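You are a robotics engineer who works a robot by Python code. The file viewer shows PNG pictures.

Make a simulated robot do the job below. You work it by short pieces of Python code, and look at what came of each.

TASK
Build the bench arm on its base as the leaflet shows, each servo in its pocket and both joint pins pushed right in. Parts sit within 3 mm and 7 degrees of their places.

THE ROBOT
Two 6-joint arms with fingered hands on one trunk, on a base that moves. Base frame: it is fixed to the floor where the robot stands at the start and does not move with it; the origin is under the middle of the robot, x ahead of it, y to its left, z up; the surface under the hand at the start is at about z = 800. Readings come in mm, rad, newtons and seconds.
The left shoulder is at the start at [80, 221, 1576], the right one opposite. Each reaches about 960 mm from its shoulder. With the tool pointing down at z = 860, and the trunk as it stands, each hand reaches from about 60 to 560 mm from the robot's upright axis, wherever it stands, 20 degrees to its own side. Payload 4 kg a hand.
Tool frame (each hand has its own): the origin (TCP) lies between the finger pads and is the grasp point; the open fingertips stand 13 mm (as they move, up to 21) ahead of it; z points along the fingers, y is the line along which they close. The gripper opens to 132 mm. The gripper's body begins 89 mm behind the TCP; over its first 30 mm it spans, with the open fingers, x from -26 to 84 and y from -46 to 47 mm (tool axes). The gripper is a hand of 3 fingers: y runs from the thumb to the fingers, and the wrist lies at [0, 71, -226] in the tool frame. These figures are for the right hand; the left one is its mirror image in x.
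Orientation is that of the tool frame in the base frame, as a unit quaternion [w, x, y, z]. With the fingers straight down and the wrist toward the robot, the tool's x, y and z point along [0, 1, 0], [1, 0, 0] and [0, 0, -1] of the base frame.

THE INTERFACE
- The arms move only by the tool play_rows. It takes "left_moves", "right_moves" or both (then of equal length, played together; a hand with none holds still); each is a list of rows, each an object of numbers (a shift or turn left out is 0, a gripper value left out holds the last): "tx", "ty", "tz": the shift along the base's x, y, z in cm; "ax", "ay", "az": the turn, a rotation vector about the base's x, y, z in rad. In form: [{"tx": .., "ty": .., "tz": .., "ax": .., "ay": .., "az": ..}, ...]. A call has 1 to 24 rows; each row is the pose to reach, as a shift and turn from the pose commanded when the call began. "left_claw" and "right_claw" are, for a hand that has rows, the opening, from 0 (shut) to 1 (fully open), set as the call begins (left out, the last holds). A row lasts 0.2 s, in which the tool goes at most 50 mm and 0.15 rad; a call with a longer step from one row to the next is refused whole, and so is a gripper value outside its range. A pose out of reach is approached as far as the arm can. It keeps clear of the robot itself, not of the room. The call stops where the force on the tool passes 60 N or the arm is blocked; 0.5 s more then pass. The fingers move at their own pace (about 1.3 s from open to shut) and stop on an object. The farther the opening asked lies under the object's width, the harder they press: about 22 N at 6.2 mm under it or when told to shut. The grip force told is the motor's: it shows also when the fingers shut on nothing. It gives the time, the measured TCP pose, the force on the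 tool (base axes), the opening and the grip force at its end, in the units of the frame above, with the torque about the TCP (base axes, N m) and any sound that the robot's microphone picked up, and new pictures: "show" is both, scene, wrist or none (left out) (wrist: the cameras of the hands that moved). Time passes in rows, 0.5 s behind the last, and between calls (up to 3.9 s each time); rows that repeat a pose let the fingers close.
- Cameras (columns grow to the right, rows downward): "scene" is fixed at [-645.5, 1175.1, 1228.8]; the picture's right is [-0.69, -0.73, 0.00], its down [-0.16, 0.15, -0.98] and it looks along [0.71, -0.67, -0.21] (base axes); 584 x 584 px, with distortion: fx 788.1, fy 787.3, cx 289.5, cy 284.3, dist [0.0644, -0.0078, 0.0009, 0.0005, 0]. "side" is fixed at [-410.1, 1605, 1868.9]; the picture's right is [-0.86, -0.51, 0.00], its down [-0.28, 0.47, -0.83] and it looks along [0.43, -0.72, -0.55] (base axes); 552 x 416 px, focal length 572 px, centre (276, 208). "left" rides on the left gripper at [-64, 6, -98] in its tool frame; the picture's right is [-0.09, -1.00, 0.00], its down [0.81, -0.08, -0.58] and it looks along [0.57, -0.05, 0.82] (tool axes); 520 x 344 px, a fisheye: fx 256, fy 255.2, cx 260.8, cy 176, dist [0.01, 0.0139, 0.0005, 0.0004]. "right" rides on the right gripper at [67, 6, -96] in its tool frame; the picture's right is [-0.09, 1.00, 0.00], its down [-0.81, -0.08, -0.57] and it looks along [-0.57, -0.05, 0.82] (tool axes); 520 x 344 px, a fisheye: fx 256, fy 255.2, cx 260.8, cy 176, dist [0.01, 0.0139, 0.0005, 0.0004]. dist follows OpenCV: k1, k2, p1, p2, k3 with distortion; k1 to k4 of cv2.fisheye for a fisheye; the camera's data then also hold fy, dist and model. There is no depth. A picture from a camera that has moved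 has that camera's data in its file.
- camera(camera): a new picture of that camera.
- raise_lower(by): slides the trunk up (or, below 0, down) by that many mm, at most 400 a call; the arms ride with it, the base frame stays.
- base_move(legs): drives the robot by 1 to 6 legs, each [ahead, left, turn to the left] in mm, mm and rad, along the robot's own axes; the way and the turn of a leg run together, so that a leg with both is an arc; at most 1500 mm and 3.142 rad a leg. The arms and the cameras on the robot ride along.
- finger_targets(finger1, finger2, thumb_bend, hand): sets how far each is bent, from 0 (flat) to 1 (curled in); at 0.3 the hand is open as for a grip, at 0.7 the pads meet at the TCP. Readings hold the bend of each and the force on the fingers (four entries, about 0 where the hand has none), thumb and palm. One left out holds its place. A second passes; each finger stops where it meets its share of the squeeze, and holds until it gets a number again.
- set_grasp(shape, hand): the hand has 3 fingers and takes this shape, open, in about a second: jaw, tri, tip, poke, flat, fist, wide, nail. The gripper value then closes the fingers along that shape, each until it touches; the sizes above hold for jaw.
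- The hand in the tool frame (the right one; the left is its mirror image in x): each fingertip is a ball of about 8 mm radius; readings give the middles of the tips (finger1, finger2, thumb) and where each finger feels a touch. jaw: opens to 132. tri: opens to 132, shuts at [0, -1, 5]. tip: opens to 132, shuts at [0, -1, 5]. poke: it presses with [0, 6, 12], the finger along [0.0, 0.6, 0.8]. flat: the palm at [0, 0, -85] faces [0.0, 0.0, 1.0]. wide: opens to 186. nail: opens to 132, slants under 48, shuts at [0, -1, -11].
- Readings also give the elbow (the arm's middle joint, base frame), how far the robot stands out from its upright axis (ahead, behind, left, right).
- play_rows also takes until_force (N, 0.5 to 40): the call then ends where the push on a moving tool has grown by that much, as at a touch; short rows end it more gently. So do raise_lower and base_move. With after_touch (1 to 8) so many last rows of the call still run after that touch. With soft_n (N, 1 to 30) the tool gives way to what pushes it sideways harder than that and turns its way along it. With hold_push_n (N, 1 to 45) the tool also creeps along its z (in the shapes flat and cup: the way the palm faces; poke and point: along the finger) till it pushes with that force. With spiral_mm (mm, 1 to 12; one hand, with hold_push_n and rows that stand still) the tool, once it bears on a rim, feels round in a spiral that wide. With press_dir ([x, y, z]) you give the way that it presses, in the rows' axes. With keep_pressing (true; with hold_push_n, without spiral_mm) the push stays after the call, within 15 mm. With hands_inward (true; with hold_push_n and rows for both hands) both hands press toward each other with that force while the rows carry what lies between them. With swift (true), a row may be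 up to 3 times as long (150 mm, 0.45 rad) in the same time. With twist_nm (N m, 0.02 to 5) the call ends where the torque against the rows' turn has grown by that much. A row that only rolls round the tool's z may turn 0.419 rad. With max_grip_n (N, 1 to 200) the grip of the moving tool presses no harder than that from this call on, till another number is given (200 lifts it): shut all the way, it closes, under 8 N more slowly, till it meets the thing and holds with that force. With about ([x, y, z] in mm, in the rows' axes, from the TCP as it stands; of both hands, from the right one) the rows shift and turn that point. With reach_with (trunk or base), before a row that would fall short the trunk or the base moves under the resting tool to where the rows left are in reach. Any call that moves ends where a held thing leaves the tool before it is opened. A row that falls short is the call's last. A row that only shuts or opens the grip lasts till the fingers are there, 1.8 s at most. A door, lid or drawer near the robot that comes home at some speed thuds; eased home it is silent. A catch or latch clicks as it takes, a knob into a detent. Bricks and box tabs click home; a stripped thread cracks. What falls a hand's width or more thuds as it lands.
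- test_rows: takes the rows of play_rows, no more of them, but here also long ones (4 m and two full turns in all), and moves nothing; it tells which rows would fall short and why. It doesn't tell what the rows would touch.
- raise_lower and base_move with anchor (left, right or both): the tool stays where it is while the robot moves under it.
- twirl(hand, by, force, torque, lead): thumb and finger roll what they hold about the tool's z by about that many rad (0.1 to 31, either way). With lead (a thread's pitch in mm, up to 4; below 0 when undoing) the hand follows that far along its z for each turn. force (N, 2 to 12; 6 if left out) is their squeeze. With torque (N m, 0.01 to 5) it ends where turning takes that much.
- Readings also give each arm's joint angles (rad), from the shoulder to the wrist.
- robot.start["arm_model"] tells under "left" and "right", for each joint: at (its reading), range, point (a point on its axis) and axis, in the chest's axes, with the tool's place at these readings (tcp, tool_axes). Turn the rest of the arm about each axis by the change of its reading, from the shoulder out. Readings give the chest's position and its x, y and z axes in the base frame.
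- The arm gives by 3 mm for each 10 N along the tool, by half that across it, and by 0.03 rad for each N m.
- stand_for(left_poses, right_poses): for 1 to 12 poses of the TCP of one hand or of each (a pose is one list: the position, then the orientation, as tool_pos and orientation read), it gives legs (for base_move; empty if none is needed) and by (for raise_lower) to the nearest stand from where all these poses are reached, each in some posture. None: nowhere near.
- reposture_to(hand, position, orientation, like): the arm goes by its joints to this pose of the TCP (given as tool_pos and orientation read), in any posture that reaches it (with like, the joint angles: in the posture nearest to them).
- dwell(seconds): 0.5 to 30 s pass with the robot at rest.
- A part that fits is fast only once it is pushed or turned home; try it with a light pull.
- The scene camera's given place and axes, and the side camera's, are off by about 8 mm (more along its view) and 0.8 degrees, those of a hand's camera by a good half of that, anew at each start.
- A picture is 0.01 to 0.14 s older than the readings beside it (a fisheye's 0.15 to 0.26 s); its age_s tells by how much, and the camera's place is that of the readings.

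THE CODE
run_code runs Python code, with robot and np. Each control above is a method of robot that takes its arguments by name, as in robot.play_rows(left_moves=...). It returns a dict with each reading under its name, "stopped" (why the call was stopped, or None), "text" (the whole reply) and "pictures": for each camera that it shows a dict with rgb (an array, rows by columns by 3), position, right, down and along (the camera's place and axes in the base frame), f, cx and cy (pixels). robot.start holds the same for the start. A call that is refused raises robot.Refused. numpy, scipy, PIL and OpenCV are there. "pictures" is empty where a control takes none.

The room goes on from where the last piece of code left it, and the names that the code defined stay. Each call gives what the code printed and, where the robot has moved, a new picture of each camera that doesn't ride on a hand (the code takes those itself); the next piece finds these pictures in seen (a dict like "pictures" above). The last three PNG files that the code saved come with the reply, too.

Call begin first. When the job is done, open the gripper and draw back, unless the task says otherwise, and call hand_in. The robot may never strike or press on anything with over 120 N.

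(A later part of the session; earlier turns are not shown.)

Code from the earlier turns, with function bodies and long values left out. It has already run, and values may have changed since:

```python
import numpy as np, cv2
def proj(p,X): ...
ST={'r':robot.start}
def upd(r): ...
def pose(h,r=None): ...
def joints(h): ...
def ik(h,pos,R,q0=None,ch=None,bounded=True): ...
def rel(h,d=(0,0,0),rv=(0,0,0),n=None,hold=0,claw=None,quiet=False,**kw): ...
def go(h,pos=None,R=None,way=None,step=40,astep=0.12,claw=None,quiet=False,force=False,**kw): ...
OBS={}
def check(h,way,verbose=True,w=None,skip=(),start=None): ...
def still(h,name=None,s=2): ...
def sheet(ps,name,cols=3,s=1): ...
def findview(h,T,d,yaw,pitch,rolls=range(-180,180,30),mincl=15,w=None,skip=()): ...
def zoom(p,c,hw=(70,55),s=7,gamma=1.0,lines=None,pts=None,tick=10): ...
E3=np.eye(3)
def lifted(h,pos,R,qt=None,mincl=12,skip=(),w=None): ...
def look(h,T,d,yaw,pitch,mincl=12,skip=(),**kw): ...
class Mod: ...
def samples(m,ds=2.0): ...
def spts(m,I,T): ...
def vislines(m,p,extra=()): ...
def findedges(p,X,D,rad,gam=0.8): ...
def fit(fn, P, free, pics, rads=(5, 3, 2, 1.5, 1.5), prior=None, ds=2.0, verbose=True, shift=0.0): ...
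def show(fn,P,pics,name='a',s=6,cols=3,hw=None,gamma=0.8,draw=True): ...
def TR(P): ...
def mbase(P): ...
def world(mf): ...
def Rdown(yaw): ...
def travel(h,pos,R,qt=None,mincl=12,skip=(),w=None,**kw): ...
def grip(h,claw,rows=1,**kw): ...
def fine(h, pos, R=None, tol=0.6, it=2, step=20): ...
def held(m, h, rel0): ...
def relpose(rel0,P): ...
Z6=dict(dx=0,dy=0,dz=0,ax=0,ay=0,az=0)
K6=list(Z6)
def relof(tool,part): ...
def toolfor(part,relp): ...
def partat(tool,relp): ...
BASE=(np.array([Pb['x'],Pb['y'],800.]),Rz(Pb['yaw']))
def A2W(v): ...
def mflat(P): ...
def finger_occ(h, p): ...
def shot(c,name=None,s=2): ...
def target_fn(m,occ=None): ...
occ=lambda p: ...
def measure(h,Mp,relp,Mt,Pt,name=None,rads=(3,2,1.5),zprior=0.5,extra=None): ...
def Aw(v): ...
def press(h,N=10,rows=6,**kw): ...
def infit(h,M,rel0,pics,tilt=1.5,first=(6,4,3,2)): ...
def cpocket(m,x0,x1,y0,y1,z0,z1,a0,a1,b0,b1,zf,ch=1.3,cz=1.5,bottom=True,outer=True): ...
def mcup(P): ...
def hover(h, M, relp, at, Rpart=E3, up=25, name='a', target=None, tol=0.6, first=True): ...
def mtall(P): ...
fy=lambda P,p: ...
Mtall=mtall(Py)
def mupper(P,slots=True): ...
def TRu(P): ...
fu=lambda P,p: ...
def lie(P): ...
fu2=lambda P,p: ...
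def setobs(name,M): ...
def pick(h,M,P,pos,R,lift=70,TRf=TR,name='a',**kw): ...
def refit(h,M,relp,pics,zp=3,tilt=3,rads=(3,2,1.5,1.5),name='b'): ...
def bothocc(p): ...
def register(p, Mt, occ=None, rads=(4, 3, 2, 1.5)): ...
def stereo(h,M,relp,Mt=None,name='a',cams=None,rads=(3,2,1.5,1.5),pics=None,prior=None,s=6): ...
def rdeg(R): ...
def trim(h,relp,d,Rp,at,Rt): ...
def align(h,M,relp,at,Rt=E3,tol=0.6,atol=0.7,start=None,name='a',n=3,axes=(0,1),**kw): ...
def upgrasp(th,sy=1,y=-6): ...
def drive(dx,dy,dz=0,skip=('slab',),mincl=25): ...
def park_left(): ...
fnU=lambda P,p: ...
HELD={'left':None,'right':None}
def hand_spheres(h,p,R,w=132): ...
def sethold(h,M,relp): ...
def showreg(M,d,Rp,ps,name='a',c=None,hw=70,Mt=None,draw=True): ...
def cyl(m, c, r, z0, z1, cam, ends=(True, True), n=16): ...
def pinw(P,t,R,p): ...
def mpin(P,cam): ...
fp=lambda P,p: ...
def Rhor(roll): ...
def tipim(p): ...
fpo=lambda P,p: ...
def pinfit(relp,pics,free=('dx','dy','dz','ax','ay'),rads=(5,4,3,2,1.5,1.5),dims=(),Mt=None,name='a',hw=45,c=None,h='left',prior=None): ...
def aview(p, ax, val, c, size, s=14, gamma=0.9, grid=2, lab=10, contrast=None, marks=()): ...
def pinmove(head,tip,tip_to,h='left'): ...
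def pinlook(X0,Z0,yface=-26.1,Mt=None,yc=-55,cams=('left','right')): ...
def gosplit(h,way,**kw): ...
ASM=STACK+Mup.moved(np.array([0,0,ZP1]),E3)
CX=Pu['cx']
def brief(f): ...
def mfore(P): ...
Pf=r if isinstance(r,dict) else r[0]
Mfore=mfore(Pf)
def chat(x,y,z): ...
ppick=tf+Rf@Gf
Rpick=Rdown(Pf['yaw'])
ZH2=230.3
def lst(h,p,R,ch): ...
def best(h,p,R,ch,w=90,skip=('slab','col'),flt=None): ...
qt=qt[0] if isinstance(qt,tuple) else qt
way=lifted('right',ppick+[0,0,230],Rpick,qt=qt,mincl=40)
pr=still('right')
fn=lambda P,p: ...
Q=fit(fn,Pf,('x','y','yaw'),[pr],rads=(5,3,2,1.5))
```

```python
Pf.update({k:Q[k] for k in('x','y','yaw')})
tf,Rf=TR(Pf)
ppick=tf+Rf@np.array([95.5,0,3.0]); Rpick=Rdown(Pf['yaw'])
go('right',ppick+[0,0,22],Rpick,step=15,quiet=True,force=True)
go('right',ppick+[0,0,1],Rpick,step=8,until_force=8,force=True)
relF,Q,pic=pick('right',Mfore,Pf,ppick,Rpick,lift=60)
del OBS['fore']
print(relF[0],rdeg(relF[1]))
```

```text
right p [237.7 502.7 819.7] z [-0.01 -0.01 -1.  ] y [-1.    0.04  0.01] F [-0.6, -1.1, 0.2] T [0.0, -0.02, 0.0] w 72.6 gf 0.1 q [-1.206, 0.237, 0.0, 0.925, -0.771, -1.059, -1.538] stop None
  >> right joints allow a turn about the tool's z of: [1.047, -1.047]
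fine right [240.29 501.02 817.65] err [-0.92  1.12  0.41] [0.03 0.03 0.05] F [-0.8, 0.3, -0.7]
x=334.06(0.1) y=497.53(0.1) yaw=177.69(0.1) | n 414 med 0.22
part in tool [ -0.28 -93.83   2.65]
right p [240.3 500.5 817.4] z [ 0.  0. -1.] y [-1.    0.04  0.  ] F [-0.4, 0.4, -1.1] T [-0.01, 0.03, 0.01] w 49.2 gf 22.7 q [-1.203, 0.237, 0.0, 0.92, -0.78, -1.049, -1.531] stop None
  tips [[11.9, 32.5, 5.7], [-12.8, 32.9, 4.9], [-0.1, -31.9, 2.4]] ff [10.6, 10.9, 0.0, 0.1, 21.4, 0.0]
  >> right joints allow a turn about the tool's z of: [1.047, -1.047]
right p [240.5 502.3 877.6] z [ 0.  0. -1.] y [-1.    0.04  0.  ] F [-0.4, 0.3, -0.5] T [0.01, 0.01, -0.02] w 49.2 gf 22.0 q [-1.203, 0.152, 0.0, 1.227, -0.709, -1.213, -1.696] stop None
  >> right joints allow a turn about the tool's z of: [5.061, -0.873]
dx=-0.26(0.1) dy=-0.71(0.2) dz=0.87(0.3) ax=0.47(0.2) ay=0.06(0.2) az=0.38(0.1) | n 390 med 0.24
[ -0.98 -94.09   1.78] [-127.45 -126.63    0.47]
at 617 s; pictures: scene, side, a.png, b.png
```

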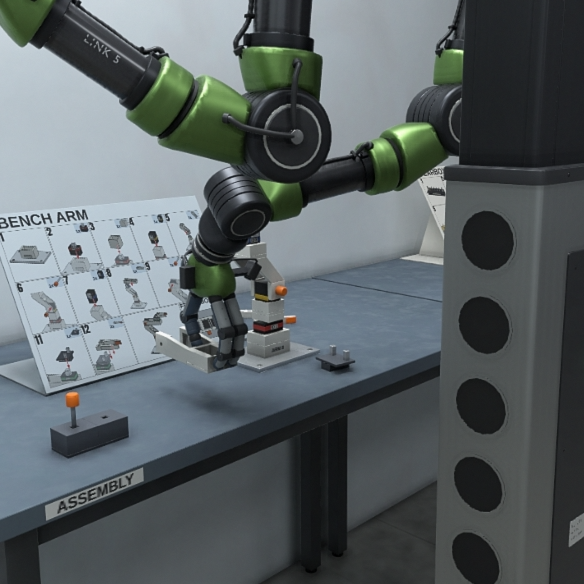

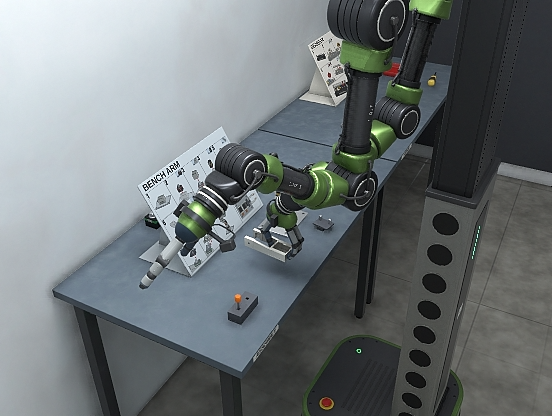

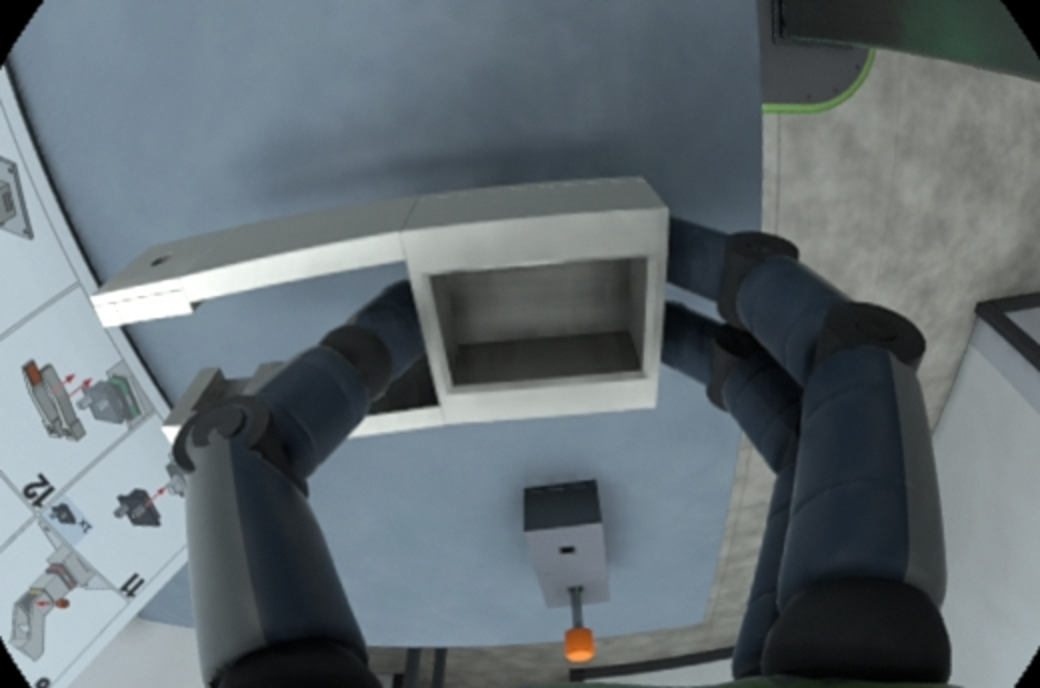

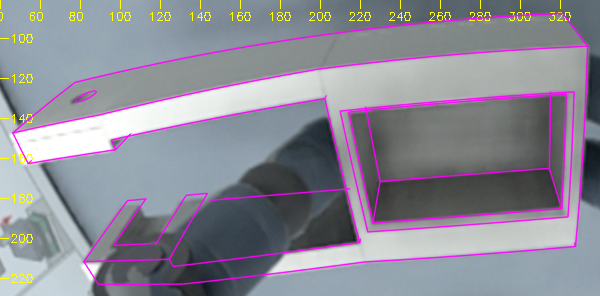

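```python
sethold('right',Mfore,relF)
Mblue=Mtall.moved(np.array([CX,0,192.8]),E3)
ASM7=ASM+Mblue
p,R=pose('right')
print(check('right',[(p+[0,0,190],R)],skip=('slab',)))
hov=toolfor((A2W((CX,0,ZH2+50)),BASE[1]),relF)
print(hov[0])
for st in [(-60,329,1571),(-60,329,1586),(-130,329,1586),(-100,300,1586),(-130,380,1586)]:
    print(st,best('right',hov[0],hov[1],chat(*st),w=50,skip=('slab','col'),flt=lambda q:q[5]<0))
```

```text
check right err 0.0 margin 0.36 q [-1.19  0.15  0.    1.79 -0.65 -1.65 -2.05] {'other': 40}
(2.2686274377983233e-12, 0.3602043077926087, array([-1.19,  0.15,  0.  ,  1.79, -0.65, -1.65, -2.05]))
[ 362.97  235.91 1082.11]
(-60, 329, 1571) [([-0.17, -0.02, 0.0, 2.03, 0.72, -1.83, 1.96], 0.17, {'box': 52, 'strut': 60, 'blueA': 21})]
(-60, 329, 1586) [([-0.17, -0.03, 0.0, 2.0, 0.71, -1.8, 1.93], 0.21, {'box': 52, 'strut': 60, 'blueA': 21})]
(-130, 329, 1586) [([-0.14, 0.15, 0.0, 1.79, 0.71, -1.79, 1.89], 0.22, {'box': 52, 'strut': 60, 'blueA': 21})]
(-100, 300, 1586) [([-0.22, 0.08, 0.0, 1.86, 0.7, -1.75, 1.96], 0.25, {'box': 52, 'strut': 60, 'blueA': 21})]
(-130, 380, 1586) [([-0.02, 0.14, 0.0, 1.8, 0.73, -1.87, 1.81], 0.14, {'box': 52, 'strut': 60, 'blueA': 21})]
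at 617 s; pictures: none, as the robot has not moved
```

```python
go('right',p+[0,0,190],R,step=25)
hov2=toolfor((A2W((CX+0,0,ZH2+85)),BASE[1]),relF)
qt=ik('right',hov2[0],hov2[1],np.array([-0.17,-0.02,0,2.03,0.72,-1.83,1.96]))
print(qt)
way=lifted('right',hov2[0],hov2[1],qt=qt[0],mincl=35)
if way:
    print(len(way),[np.round(w[0]).tolist() for w in way[::4]]); print({k:round(v) for k,v in ST['cl'].items()})
```

```text
right p [ 242.2  501.9 1067.6] z [ 0.  0. -1.] y [-1.    0.04  0.  ] F [1.0, -0.4, -0.2] T [-0.04, 0.02, 0.01] w 49.2 gf 21.7 q [-1.203, 0.14, 0.0, 1.799, -0.658, -1.653, -2.051] stop None
  >> right joints allow a turn about the tool's z of: [0.524, -0.873]
(array([-0.16,  0.02,  0.  ,  2.09,  0.75, -1.91,  2.03]), 4.790243886218501e-10, 0.09276960592049122)
59 [[244.0, 505.0, 1075.0], [257.0, 519.0, 1093.0], [277.0, 529.0, 1113.0], [302.0, 532.0, 1133.0], [333.0, 526.0, 1153.0], [364.0, 512.0, 1169.0], [395.0, 489.0, 1181.0], [421.0, 458.0, 1188.0], [440.0, 422.0, 1188.0], [450.0, 383.0, 1183.0], [451.0, 345.0, 1174.0], [442.0, 311.0, 1162.0], [426.0, 281.0, 1149.0], [404.0, 258.0, 1137.0], [377.0, 242.0, 1126.0]]
{'leaf': 161, 'table': 252, 'wall': 285, 'base': 155, 'bplate': 267, 'jaws': 292, 'gplate': 273, 'holder': 255, 'green': 363, 'slab': 200, 'col': 88, 'fork': 157, 'box': 75, 'strut': 89, 'pin0': 257, 'head1': 165, 'blueA': 46, 'other': 61}
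at 620 s; pictures: scene, side
```

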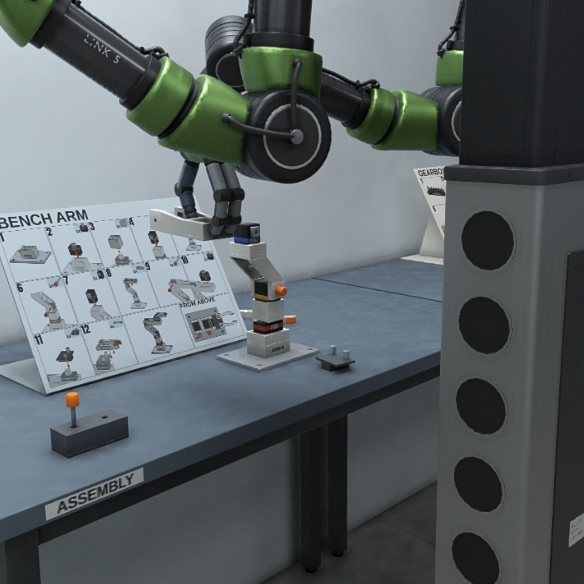

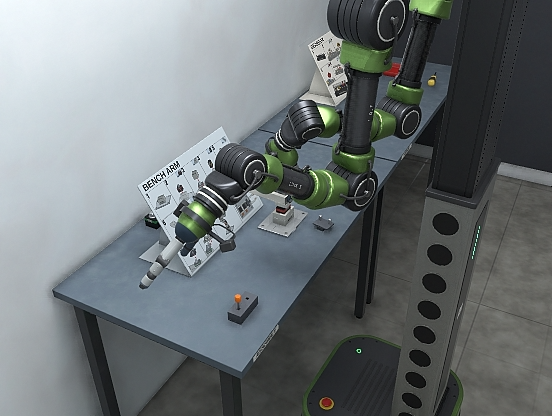

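```python
print(check('right',way))
gosplit('right',way)
print(pose('right')[0],joints('right'))
pr=still('right','a')
```

```text
check right err 0.0 margin 0.03 q [-0.16  0.02  0.    2.09  0.75 -1.91  2.03] {'blueA': 46}
(1.2918045305439693e-07, 0.027791963989816315, array([-0.16,  0.02,  0.  ,  2.09,  0.75, -1.91,  2.03]))
right p [ 418.6  457.7 1188.1] z [ 0.59  0.56 -0.59] y [0.43 0.39 0.81] F [0.4, -0.4, -0.8] T [0.06, -0.02, -0.02] w 49.2 gf 21.5 q [-0.696, 0.145, 0.0, 2.061, 0.024, -1.958, -0.037] stop None
  >> right joints allow a turn about the tool's z of: [2.967, -2.793]
right p [ 362.2  236.3 1117.3] z [-0.01 -0.   -1.  ] y [ 0.04 -1.    0.  ] F [0.1, 1.1, -1.4] T [-0.01, -0.01, 0.01] w 48.9 gf 21.9 q [-0.161, 0.01, 0.0, 2.11, 0.74, -1.913, 2.032] stop None
  >> right joints allow a turn about the tool's z of: [1.047, -0.175]
[ 362.2  236.3 1117.3] [-0.16  0.01  0.    2.11  0.74 -1.91  2.03]
at 634 s; pictures: scene, side, a.png
```

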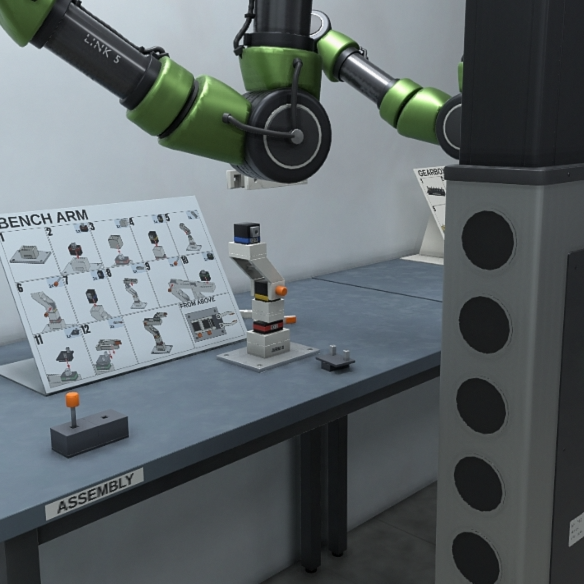

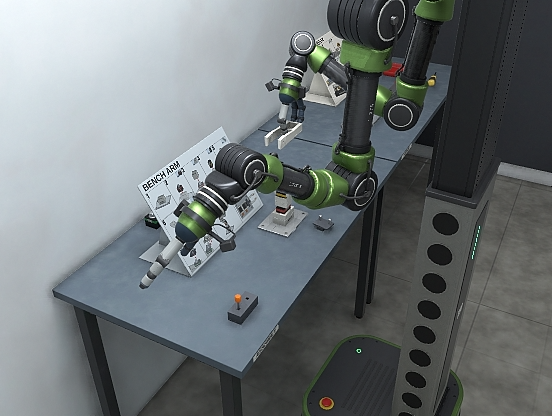

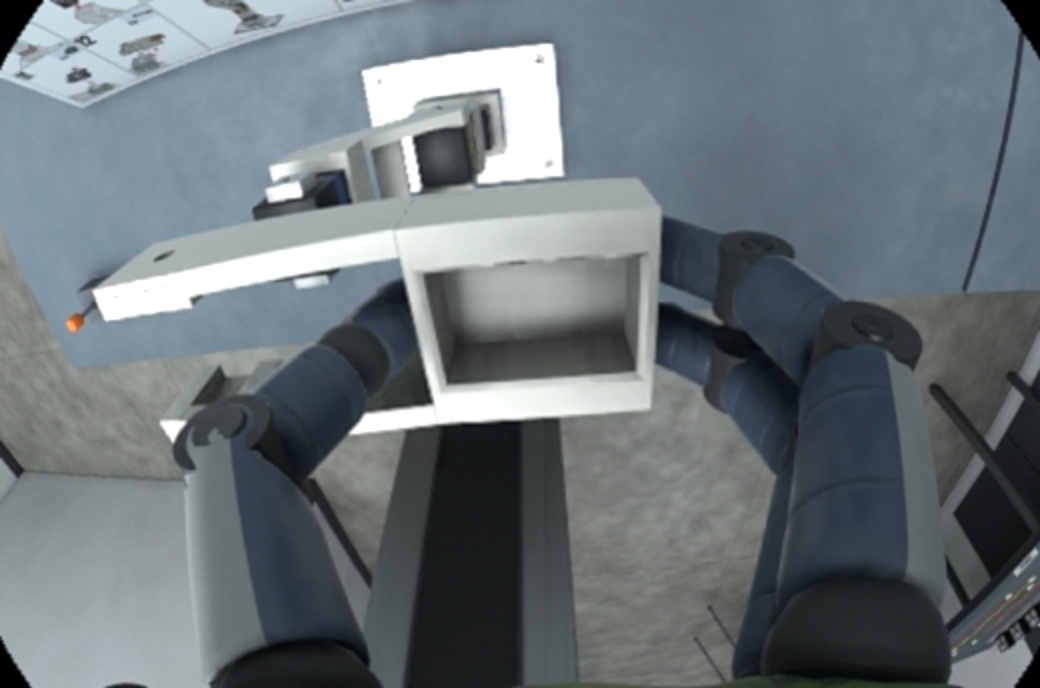

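```python
relF=refit('right',Mfore,relF,[pr]); sethold('right',Mfore,relF); print(relF[0])
T=A2W((CX,0,245))
for yaw,pitch,d in [(-87.5,10,200),(-87.5,20,200),(-60,15,200),(-45,15,200),(-25,15,200),(0,10,200),(-10,15,200)]:
    b=findview('left',T,d,yaw,pitch,mincl=30)
    print(yaw,pitch,d,None if b is None else (round(b[0],2),np.round(b[1][0]),np.round(b[2],2)))
```

```text
dx=-0.01(0.1) dy=0.84(0.1) dz=-0.08(0.3) ax=-1.30(0.2) ay=0.42(0.3) az=-0.67(0.1) | n 341 med 0.24
[ -0.14 -94.11   1.86]
-87.5 10 200 (np.float64(2.77), array([ 353.,  409., 1060.]), array([ 0.06, -0.12,  0.  ,  1.91,  0.59, -1.4 , -2.68]))
-87.5 20 200 (np.float64(2.53), array([ 353.,  405., 1074.]), array([-0.05, -0.1 ,  0.  ,  2.  ,  0.38, -1.48, -2.57]))
-60 15 200 (np.float64(2.4), array([ 318.,  396., 1067.]), array([-0.11, -0.39,  0.  ,  2.19,  0.19, -1.19, -2.07]))
-45 15 200 (np.float64(2.98), array([ 302.,  383., 1067.]), array([-0.32, -0.5 ,  0.  ,  2.26, -0.11, -1.14, -1.57]))
-25 15 200 (np.float64(4.78), array([ 287.,  361., 1067.]), array([-0.72, -0.52,  0.  ,  2.27, -0.5 , -1.36, -0.83]))
0 10 200 (np.float64(6.37), array([ 279.,  332., 1059.]), array([-1.21, -0.34,  0.  ,  1.26, -2.59, -1.03, -2.38]))
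-10 15 200 (np.float64(5.71), array([ 282.,  341., 1067.]), array([-0.97, -0.43,  0.  ,  2.22, -0.63, -1.66, -0.43]))
at 634 s; pictures: b.png
```

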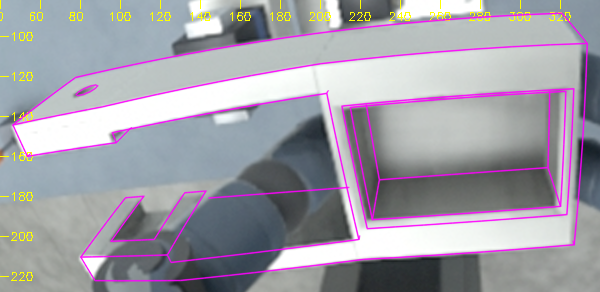

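```python
hv=toolfor((A2W((CX,0,ZH2+38)),BASE[1]),relF)
go('right',hv[0],hv[1],step=15)
pl=look('left',T,200,-60,15,mincl=30)
d,Rp,relF=stereo('right',Mfore,relF,Mt=ASM7)
```

```text
right p [ 363.8  235.5 1070.3] z [ 0.01 -0.01 -1.  ] y [ 0.04 -1.    0.01] F [-0.5, 0.5, -0.3] T [-0.01, -0.01, 0.03] w 48.9 gf 21.7 q [-0.161, -0.045, 0.0, 2.026, 0.705, -1.799, 1.915] stop None
  >> right joints allow a turn about the tool's z of: [1.047, -0.349]
reg [array([-0.09,  0.52,  1.09]), array([-1.11,  1.97, -1.28])] inhand [-1.26  0.07  0.32  0.13 -0.2   0.17] | at [-44.06   2.14 267.85]
at 641 s; pictures: scene, side, a.png
```

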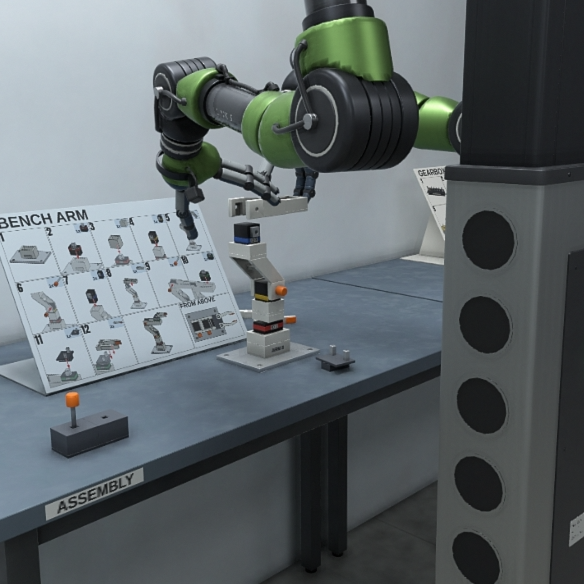

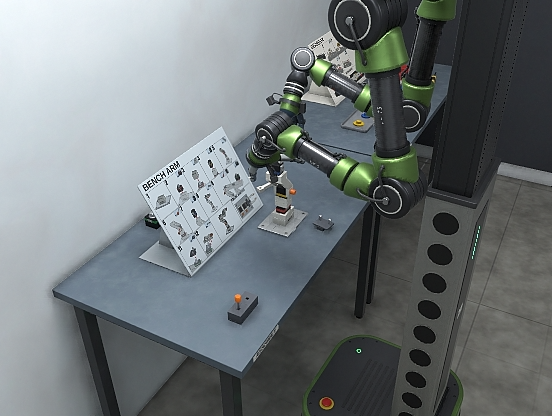

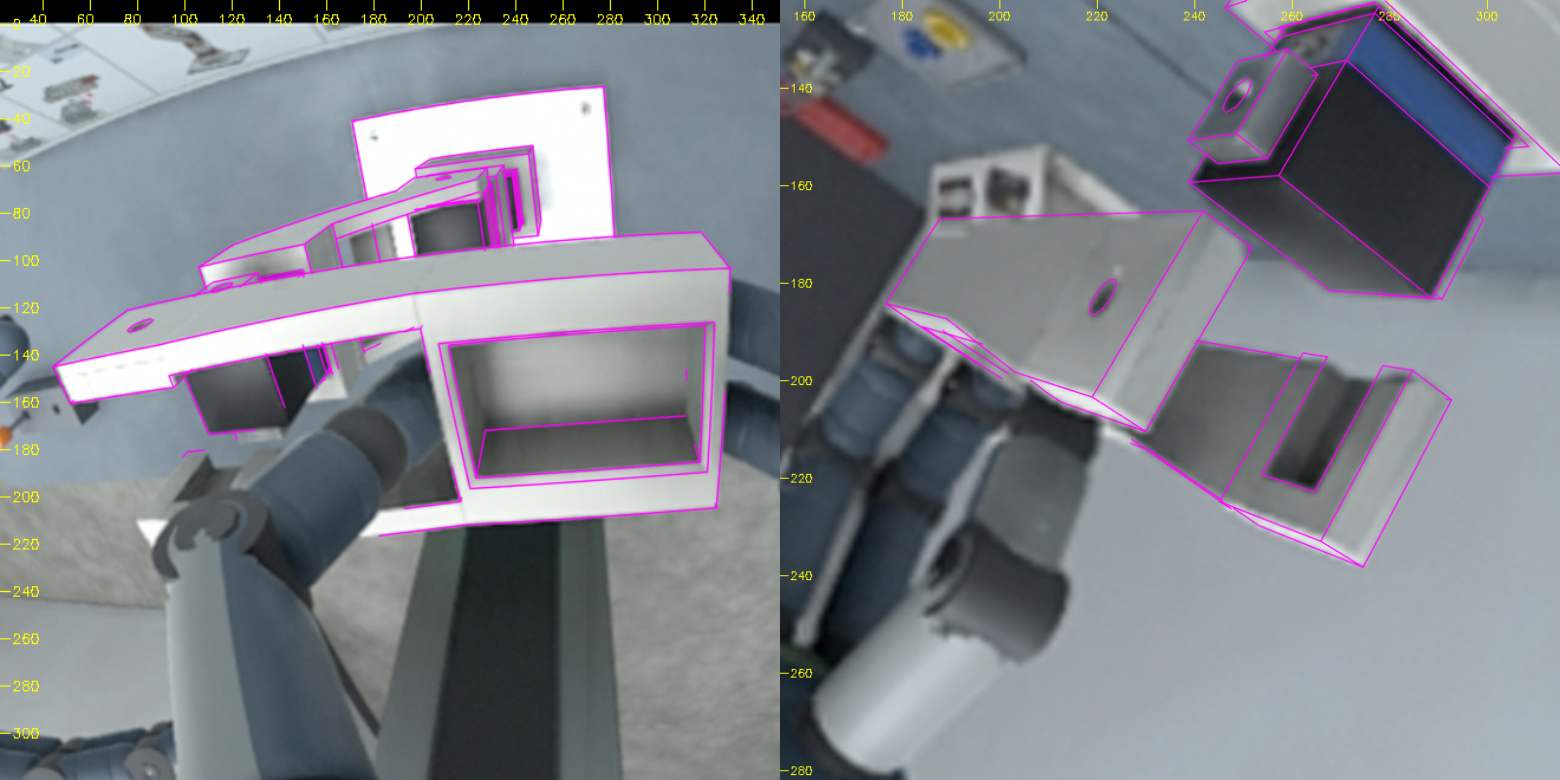

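```python
print(rdeg(Rp))
out=align('right',Mfore,relF,(CX,0,ZH2+30),start=(d,Rp),tol=0.45,atol=0.6,Mt=ASM7)
print(out)
```

```text
[ 0.18 -0.01 -0.24]
   err [-0.78 -2.14 -7.55] [-0.18  0.01  0.24]
reg [array([0.5 , 0.74, 1.33]), array([-1.13,  2.  , -1.43])] inhand [ 0.    0.08  0.2  -0.06  0.04 -0.  ] | at [-45.93  -0.64 260.67]
   err [ 1.08  0.64 -0.37] [ 0.31 -0.33 -0.35]
reg [array([0.14, 0.58, 1.28]), array([-1.1 ,  2.06, -1.44])] inhand [-0.   -0.07 -0.1   0.   -0.06  0.04] | at [-44.52   0.1  260.12]
   err [-0.32 -0.1   0.18] [0.01 0.11 0.19]
(array([-0.32, -0.1 ,  0.18]), (array([ -0.04, -95.36,   1.43]), array([[-0.  ,  1.  ,  0.01],
       [ 1.  ,  0.  ,  0.  ],
       [ 0.  ,  0.01, -1.  ]])))
at 644 s; pictures: scene, side, a.png
```

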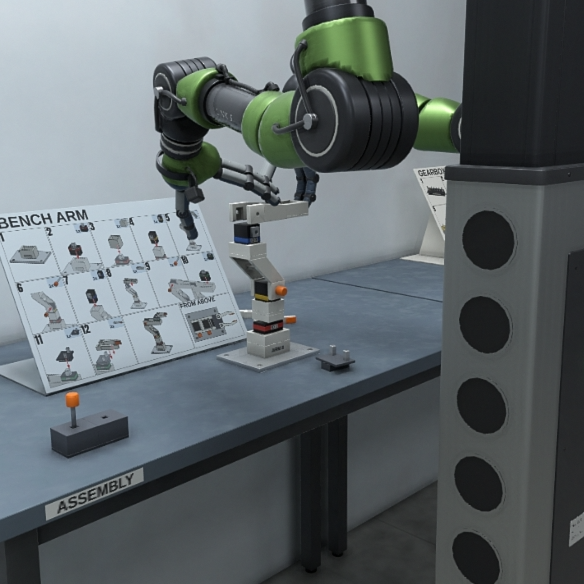

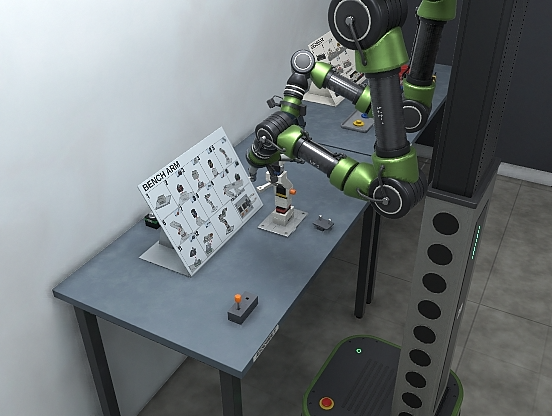

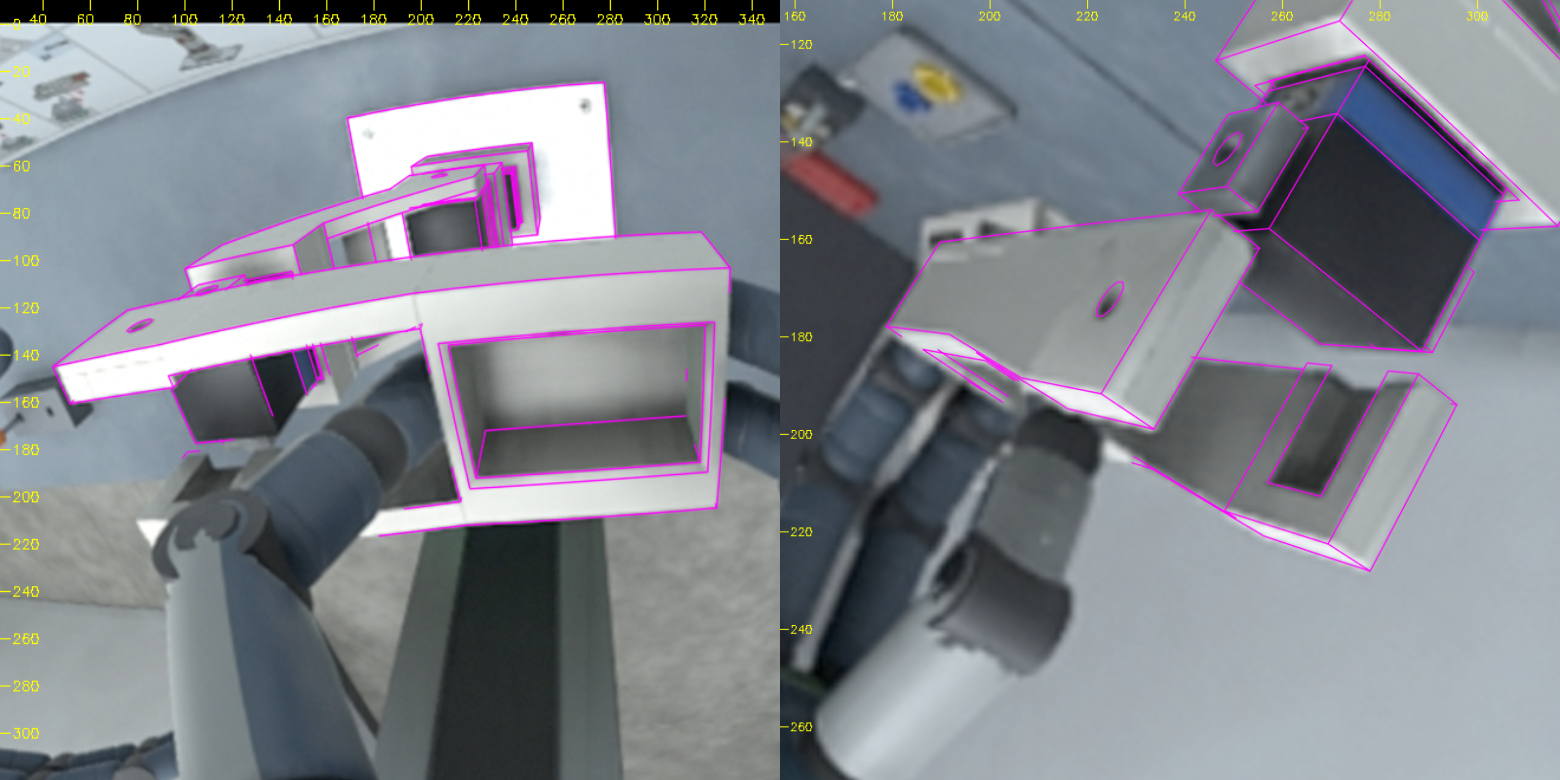

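```python
relF=out[1]
r=rel('right',(0,0,-14),n=10,until_force=3)
d,Rp,relF=stereo('right',Mfore,relF,Mt=ASM7); print(rdeg(Rp))
```

```text
right p [ 361.5  236.9 1049.2] z [ 0.01 -0.01 -1.  ] y [ 0.04 -1.    0.01] F [0.0, -0.3, 1.1] T [-0.02, -0.01, 0.04] w 48.5 gf 22.1 q [-0.164, -0.063, 0.0, 1.979, 0.696, -1.751, 1.876] stop None
  >> right joints allow a turn about the tool's z of: [1.047, -0.349]
reg [array([-0.31,  0.79,  1.48]), array([-1.24,  1.79, -1.21])] inhand [-0.01  0.1   0.2   0.06 -0.02  0.02] | at [-45.59   0.06 246.  ]
[ 0.08 -0.2  -0.17]
at 647 s; pictures: scene, side, a.png
```

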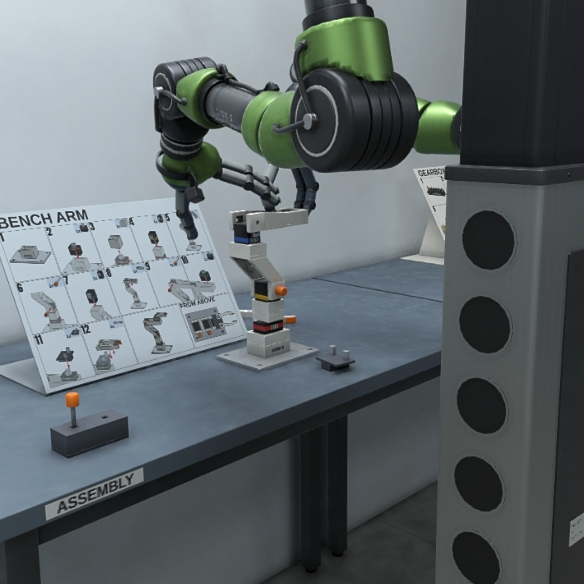

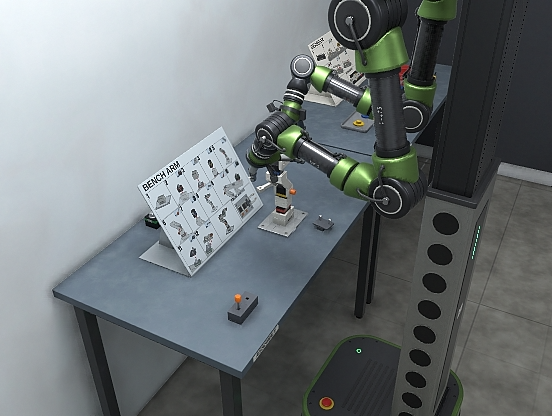

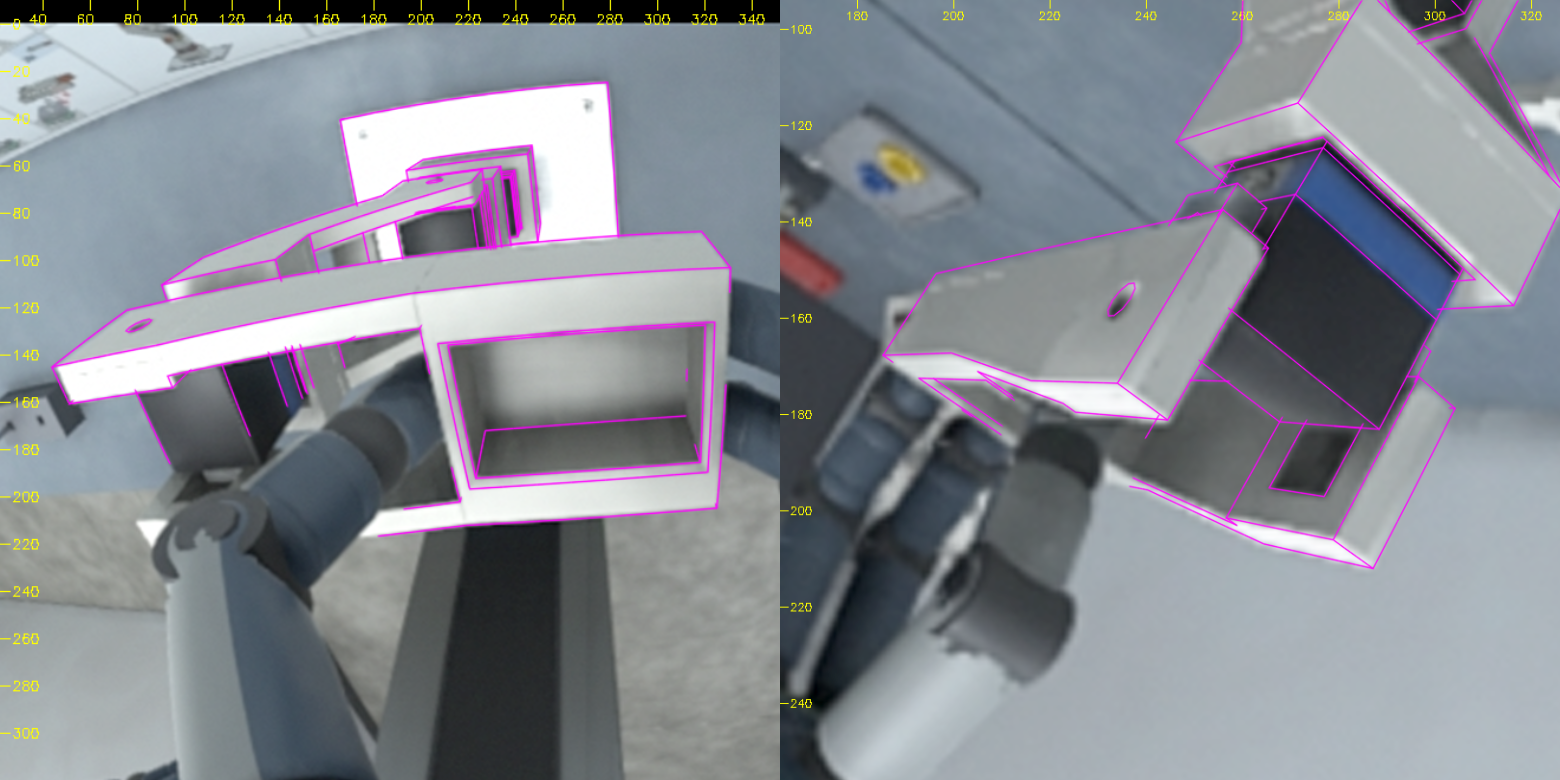

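```python
r=rel('right',Aw((0.4,0,-18)),n=18,until_force=3)
d,Rp,relF=stereo('right',Mfore,relF,Mt=ASM7); print(rdeg(Rp)); print(ST['r']['right_mean force'],ST['r']['right_wrist_torque'])
```

```text
right p [ 362.3  235.6 1032.3] z [ 0.01 -0.01 -1.  ] y [ 0.04 -1.    0.01] F [0.0, 0.8, 1.2] T [0.12, 0.02, -0.03] w 48.5 gf 22.1 q [-0.162, -0.073, 0.0, 1.939, 0.693, -1.712, 1.843] stop None
  >> right joints allow a turn about the tool's z of: [1.047, -0.349]
reg [array([0.51, 0.38, 1.5 ]), array([-1.37,  1.56, -0.85])] inhand [ 0.06  0.03  1.09  0.11  0.58 -0.  ] | at [-45.7   -0.09 230.29]
[ 0.24  0.57 -0.12]
[-0.04, 0.31, 1.78] [0.15, -0.04, 0.0]
at 652 s; pictures: scene, side, a.png
```

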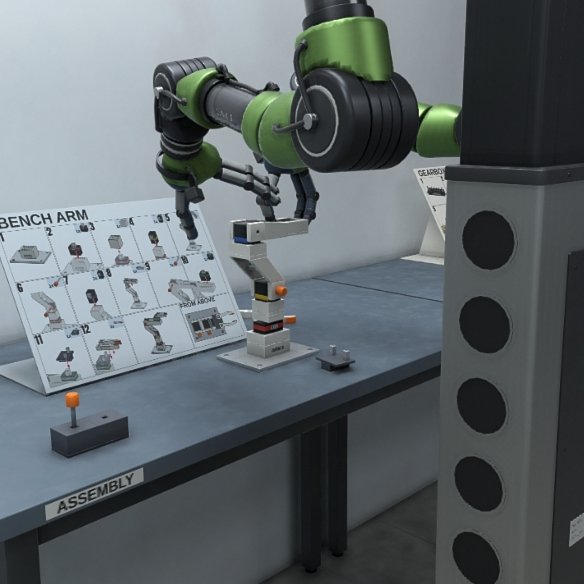

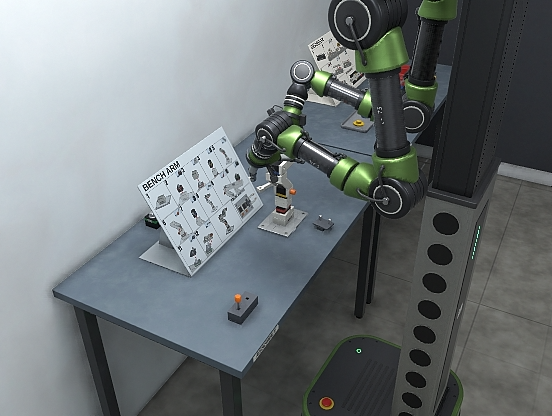

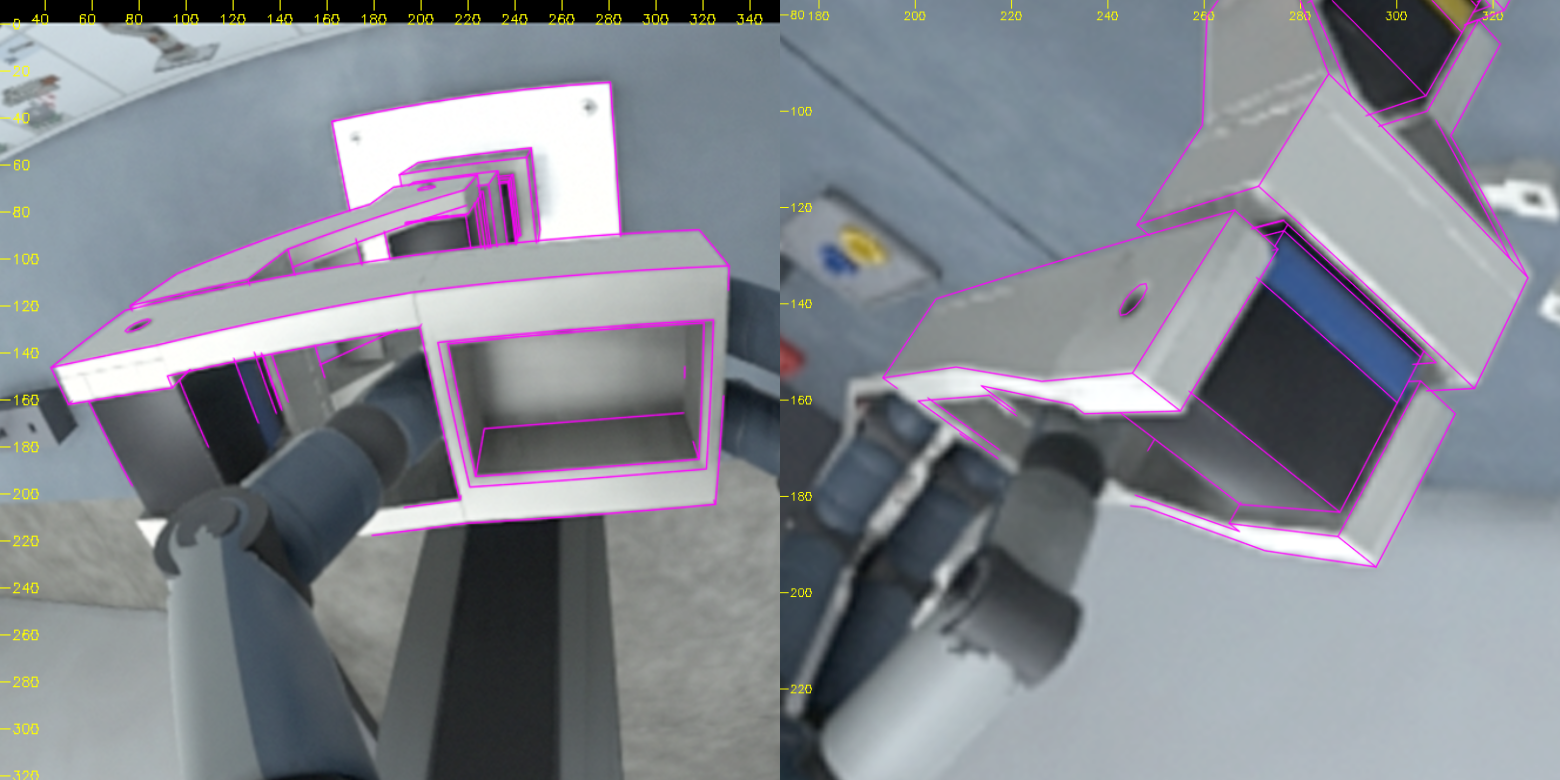

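```python
grip('right',0.52,rows=3)
HELD['right']=None
def partfit(M,d0,R0,Mt,cams=('right','left'),name='a',pics=None,free=K6,rads=(4,3,2,1.5,1.5),prior=None,hw=80,c=None):
    # pose of a free-standing part in frame A from registered pictures
    if pics is None:
        upd(robot.dwell(seconds=0.6)); pics=[shot(c_) for c_ in cams]
    base=(A2W(d0),BASE[1]@R0)
    Mw=M.moved(*base)
    ps=[register(p,Mt,occ=Mw.occ()) for p in pics]
    Mtw=Mt.moved(*BASE).occ()
    fn=lambda D,p: M.moved(*relpose(base,D))+Mtw+(bothocc(p) if p is not None else Mod())
    D=fit(fn,dict(Z6),free,ps,rads=rads,prior=prior)
    t,R=relpose(base,D)
    d=BASE[1].T@(t-BASE[0]); Rp=BASE[1].T@R
    print('part at',np.round(d,2),'rot',np.round(rdeg(Rp),2),'reg',[np.round(p['reg'],2).tolist() for p in ps])
    ims=[]
    for p in ps:
        m=M.moved(t,R)+Mt.moved(*BASE)+bothocc(p)
        uv=proj(p,np.array(M.moved(t,R).E).reshape(-1,3)); cc=(uv.min(0)+uv.max(0))/2
        h=int(max(55,(uv.max(0)-uv.min(0)).max()/2+20))
        ims.append(cv2.resize(zoom(p,cc,hw=(h,h),s=max(2,int(400/h)+1),gamma=0.75,lines=vislines(m,p),tick=20),(780,780)))
    sheet(ims,name,cols=min(2,len(ims)))
    ST['ps']=ps
    return d,Rp
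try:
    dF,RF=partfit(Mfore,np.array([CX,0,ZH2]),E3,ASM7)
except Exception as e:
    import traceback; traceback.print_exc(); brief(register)
```

```text
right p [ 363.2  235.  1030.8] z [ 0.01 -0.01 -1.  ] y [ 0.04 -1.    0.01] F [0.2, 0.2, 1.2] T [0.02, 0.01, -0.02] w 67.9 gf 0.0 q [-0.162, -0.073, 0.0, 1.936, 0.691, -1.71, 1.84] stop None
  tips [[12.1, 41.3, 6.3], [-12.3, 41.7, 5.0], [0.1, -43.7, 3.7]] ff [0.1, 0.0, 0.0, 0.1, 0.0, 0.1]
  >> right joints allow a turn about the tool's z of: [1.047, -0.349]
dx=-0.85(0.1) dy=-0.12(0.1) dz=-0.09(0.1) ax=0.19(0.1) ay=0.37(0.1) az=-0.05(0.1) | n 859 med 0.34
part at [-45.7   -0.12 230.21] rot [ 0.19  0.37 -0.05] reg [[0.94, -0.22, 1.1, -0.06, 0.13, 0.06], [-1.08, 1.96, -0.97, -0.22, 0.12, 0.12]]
at 654 s; pictures: scene, side, a.png
```

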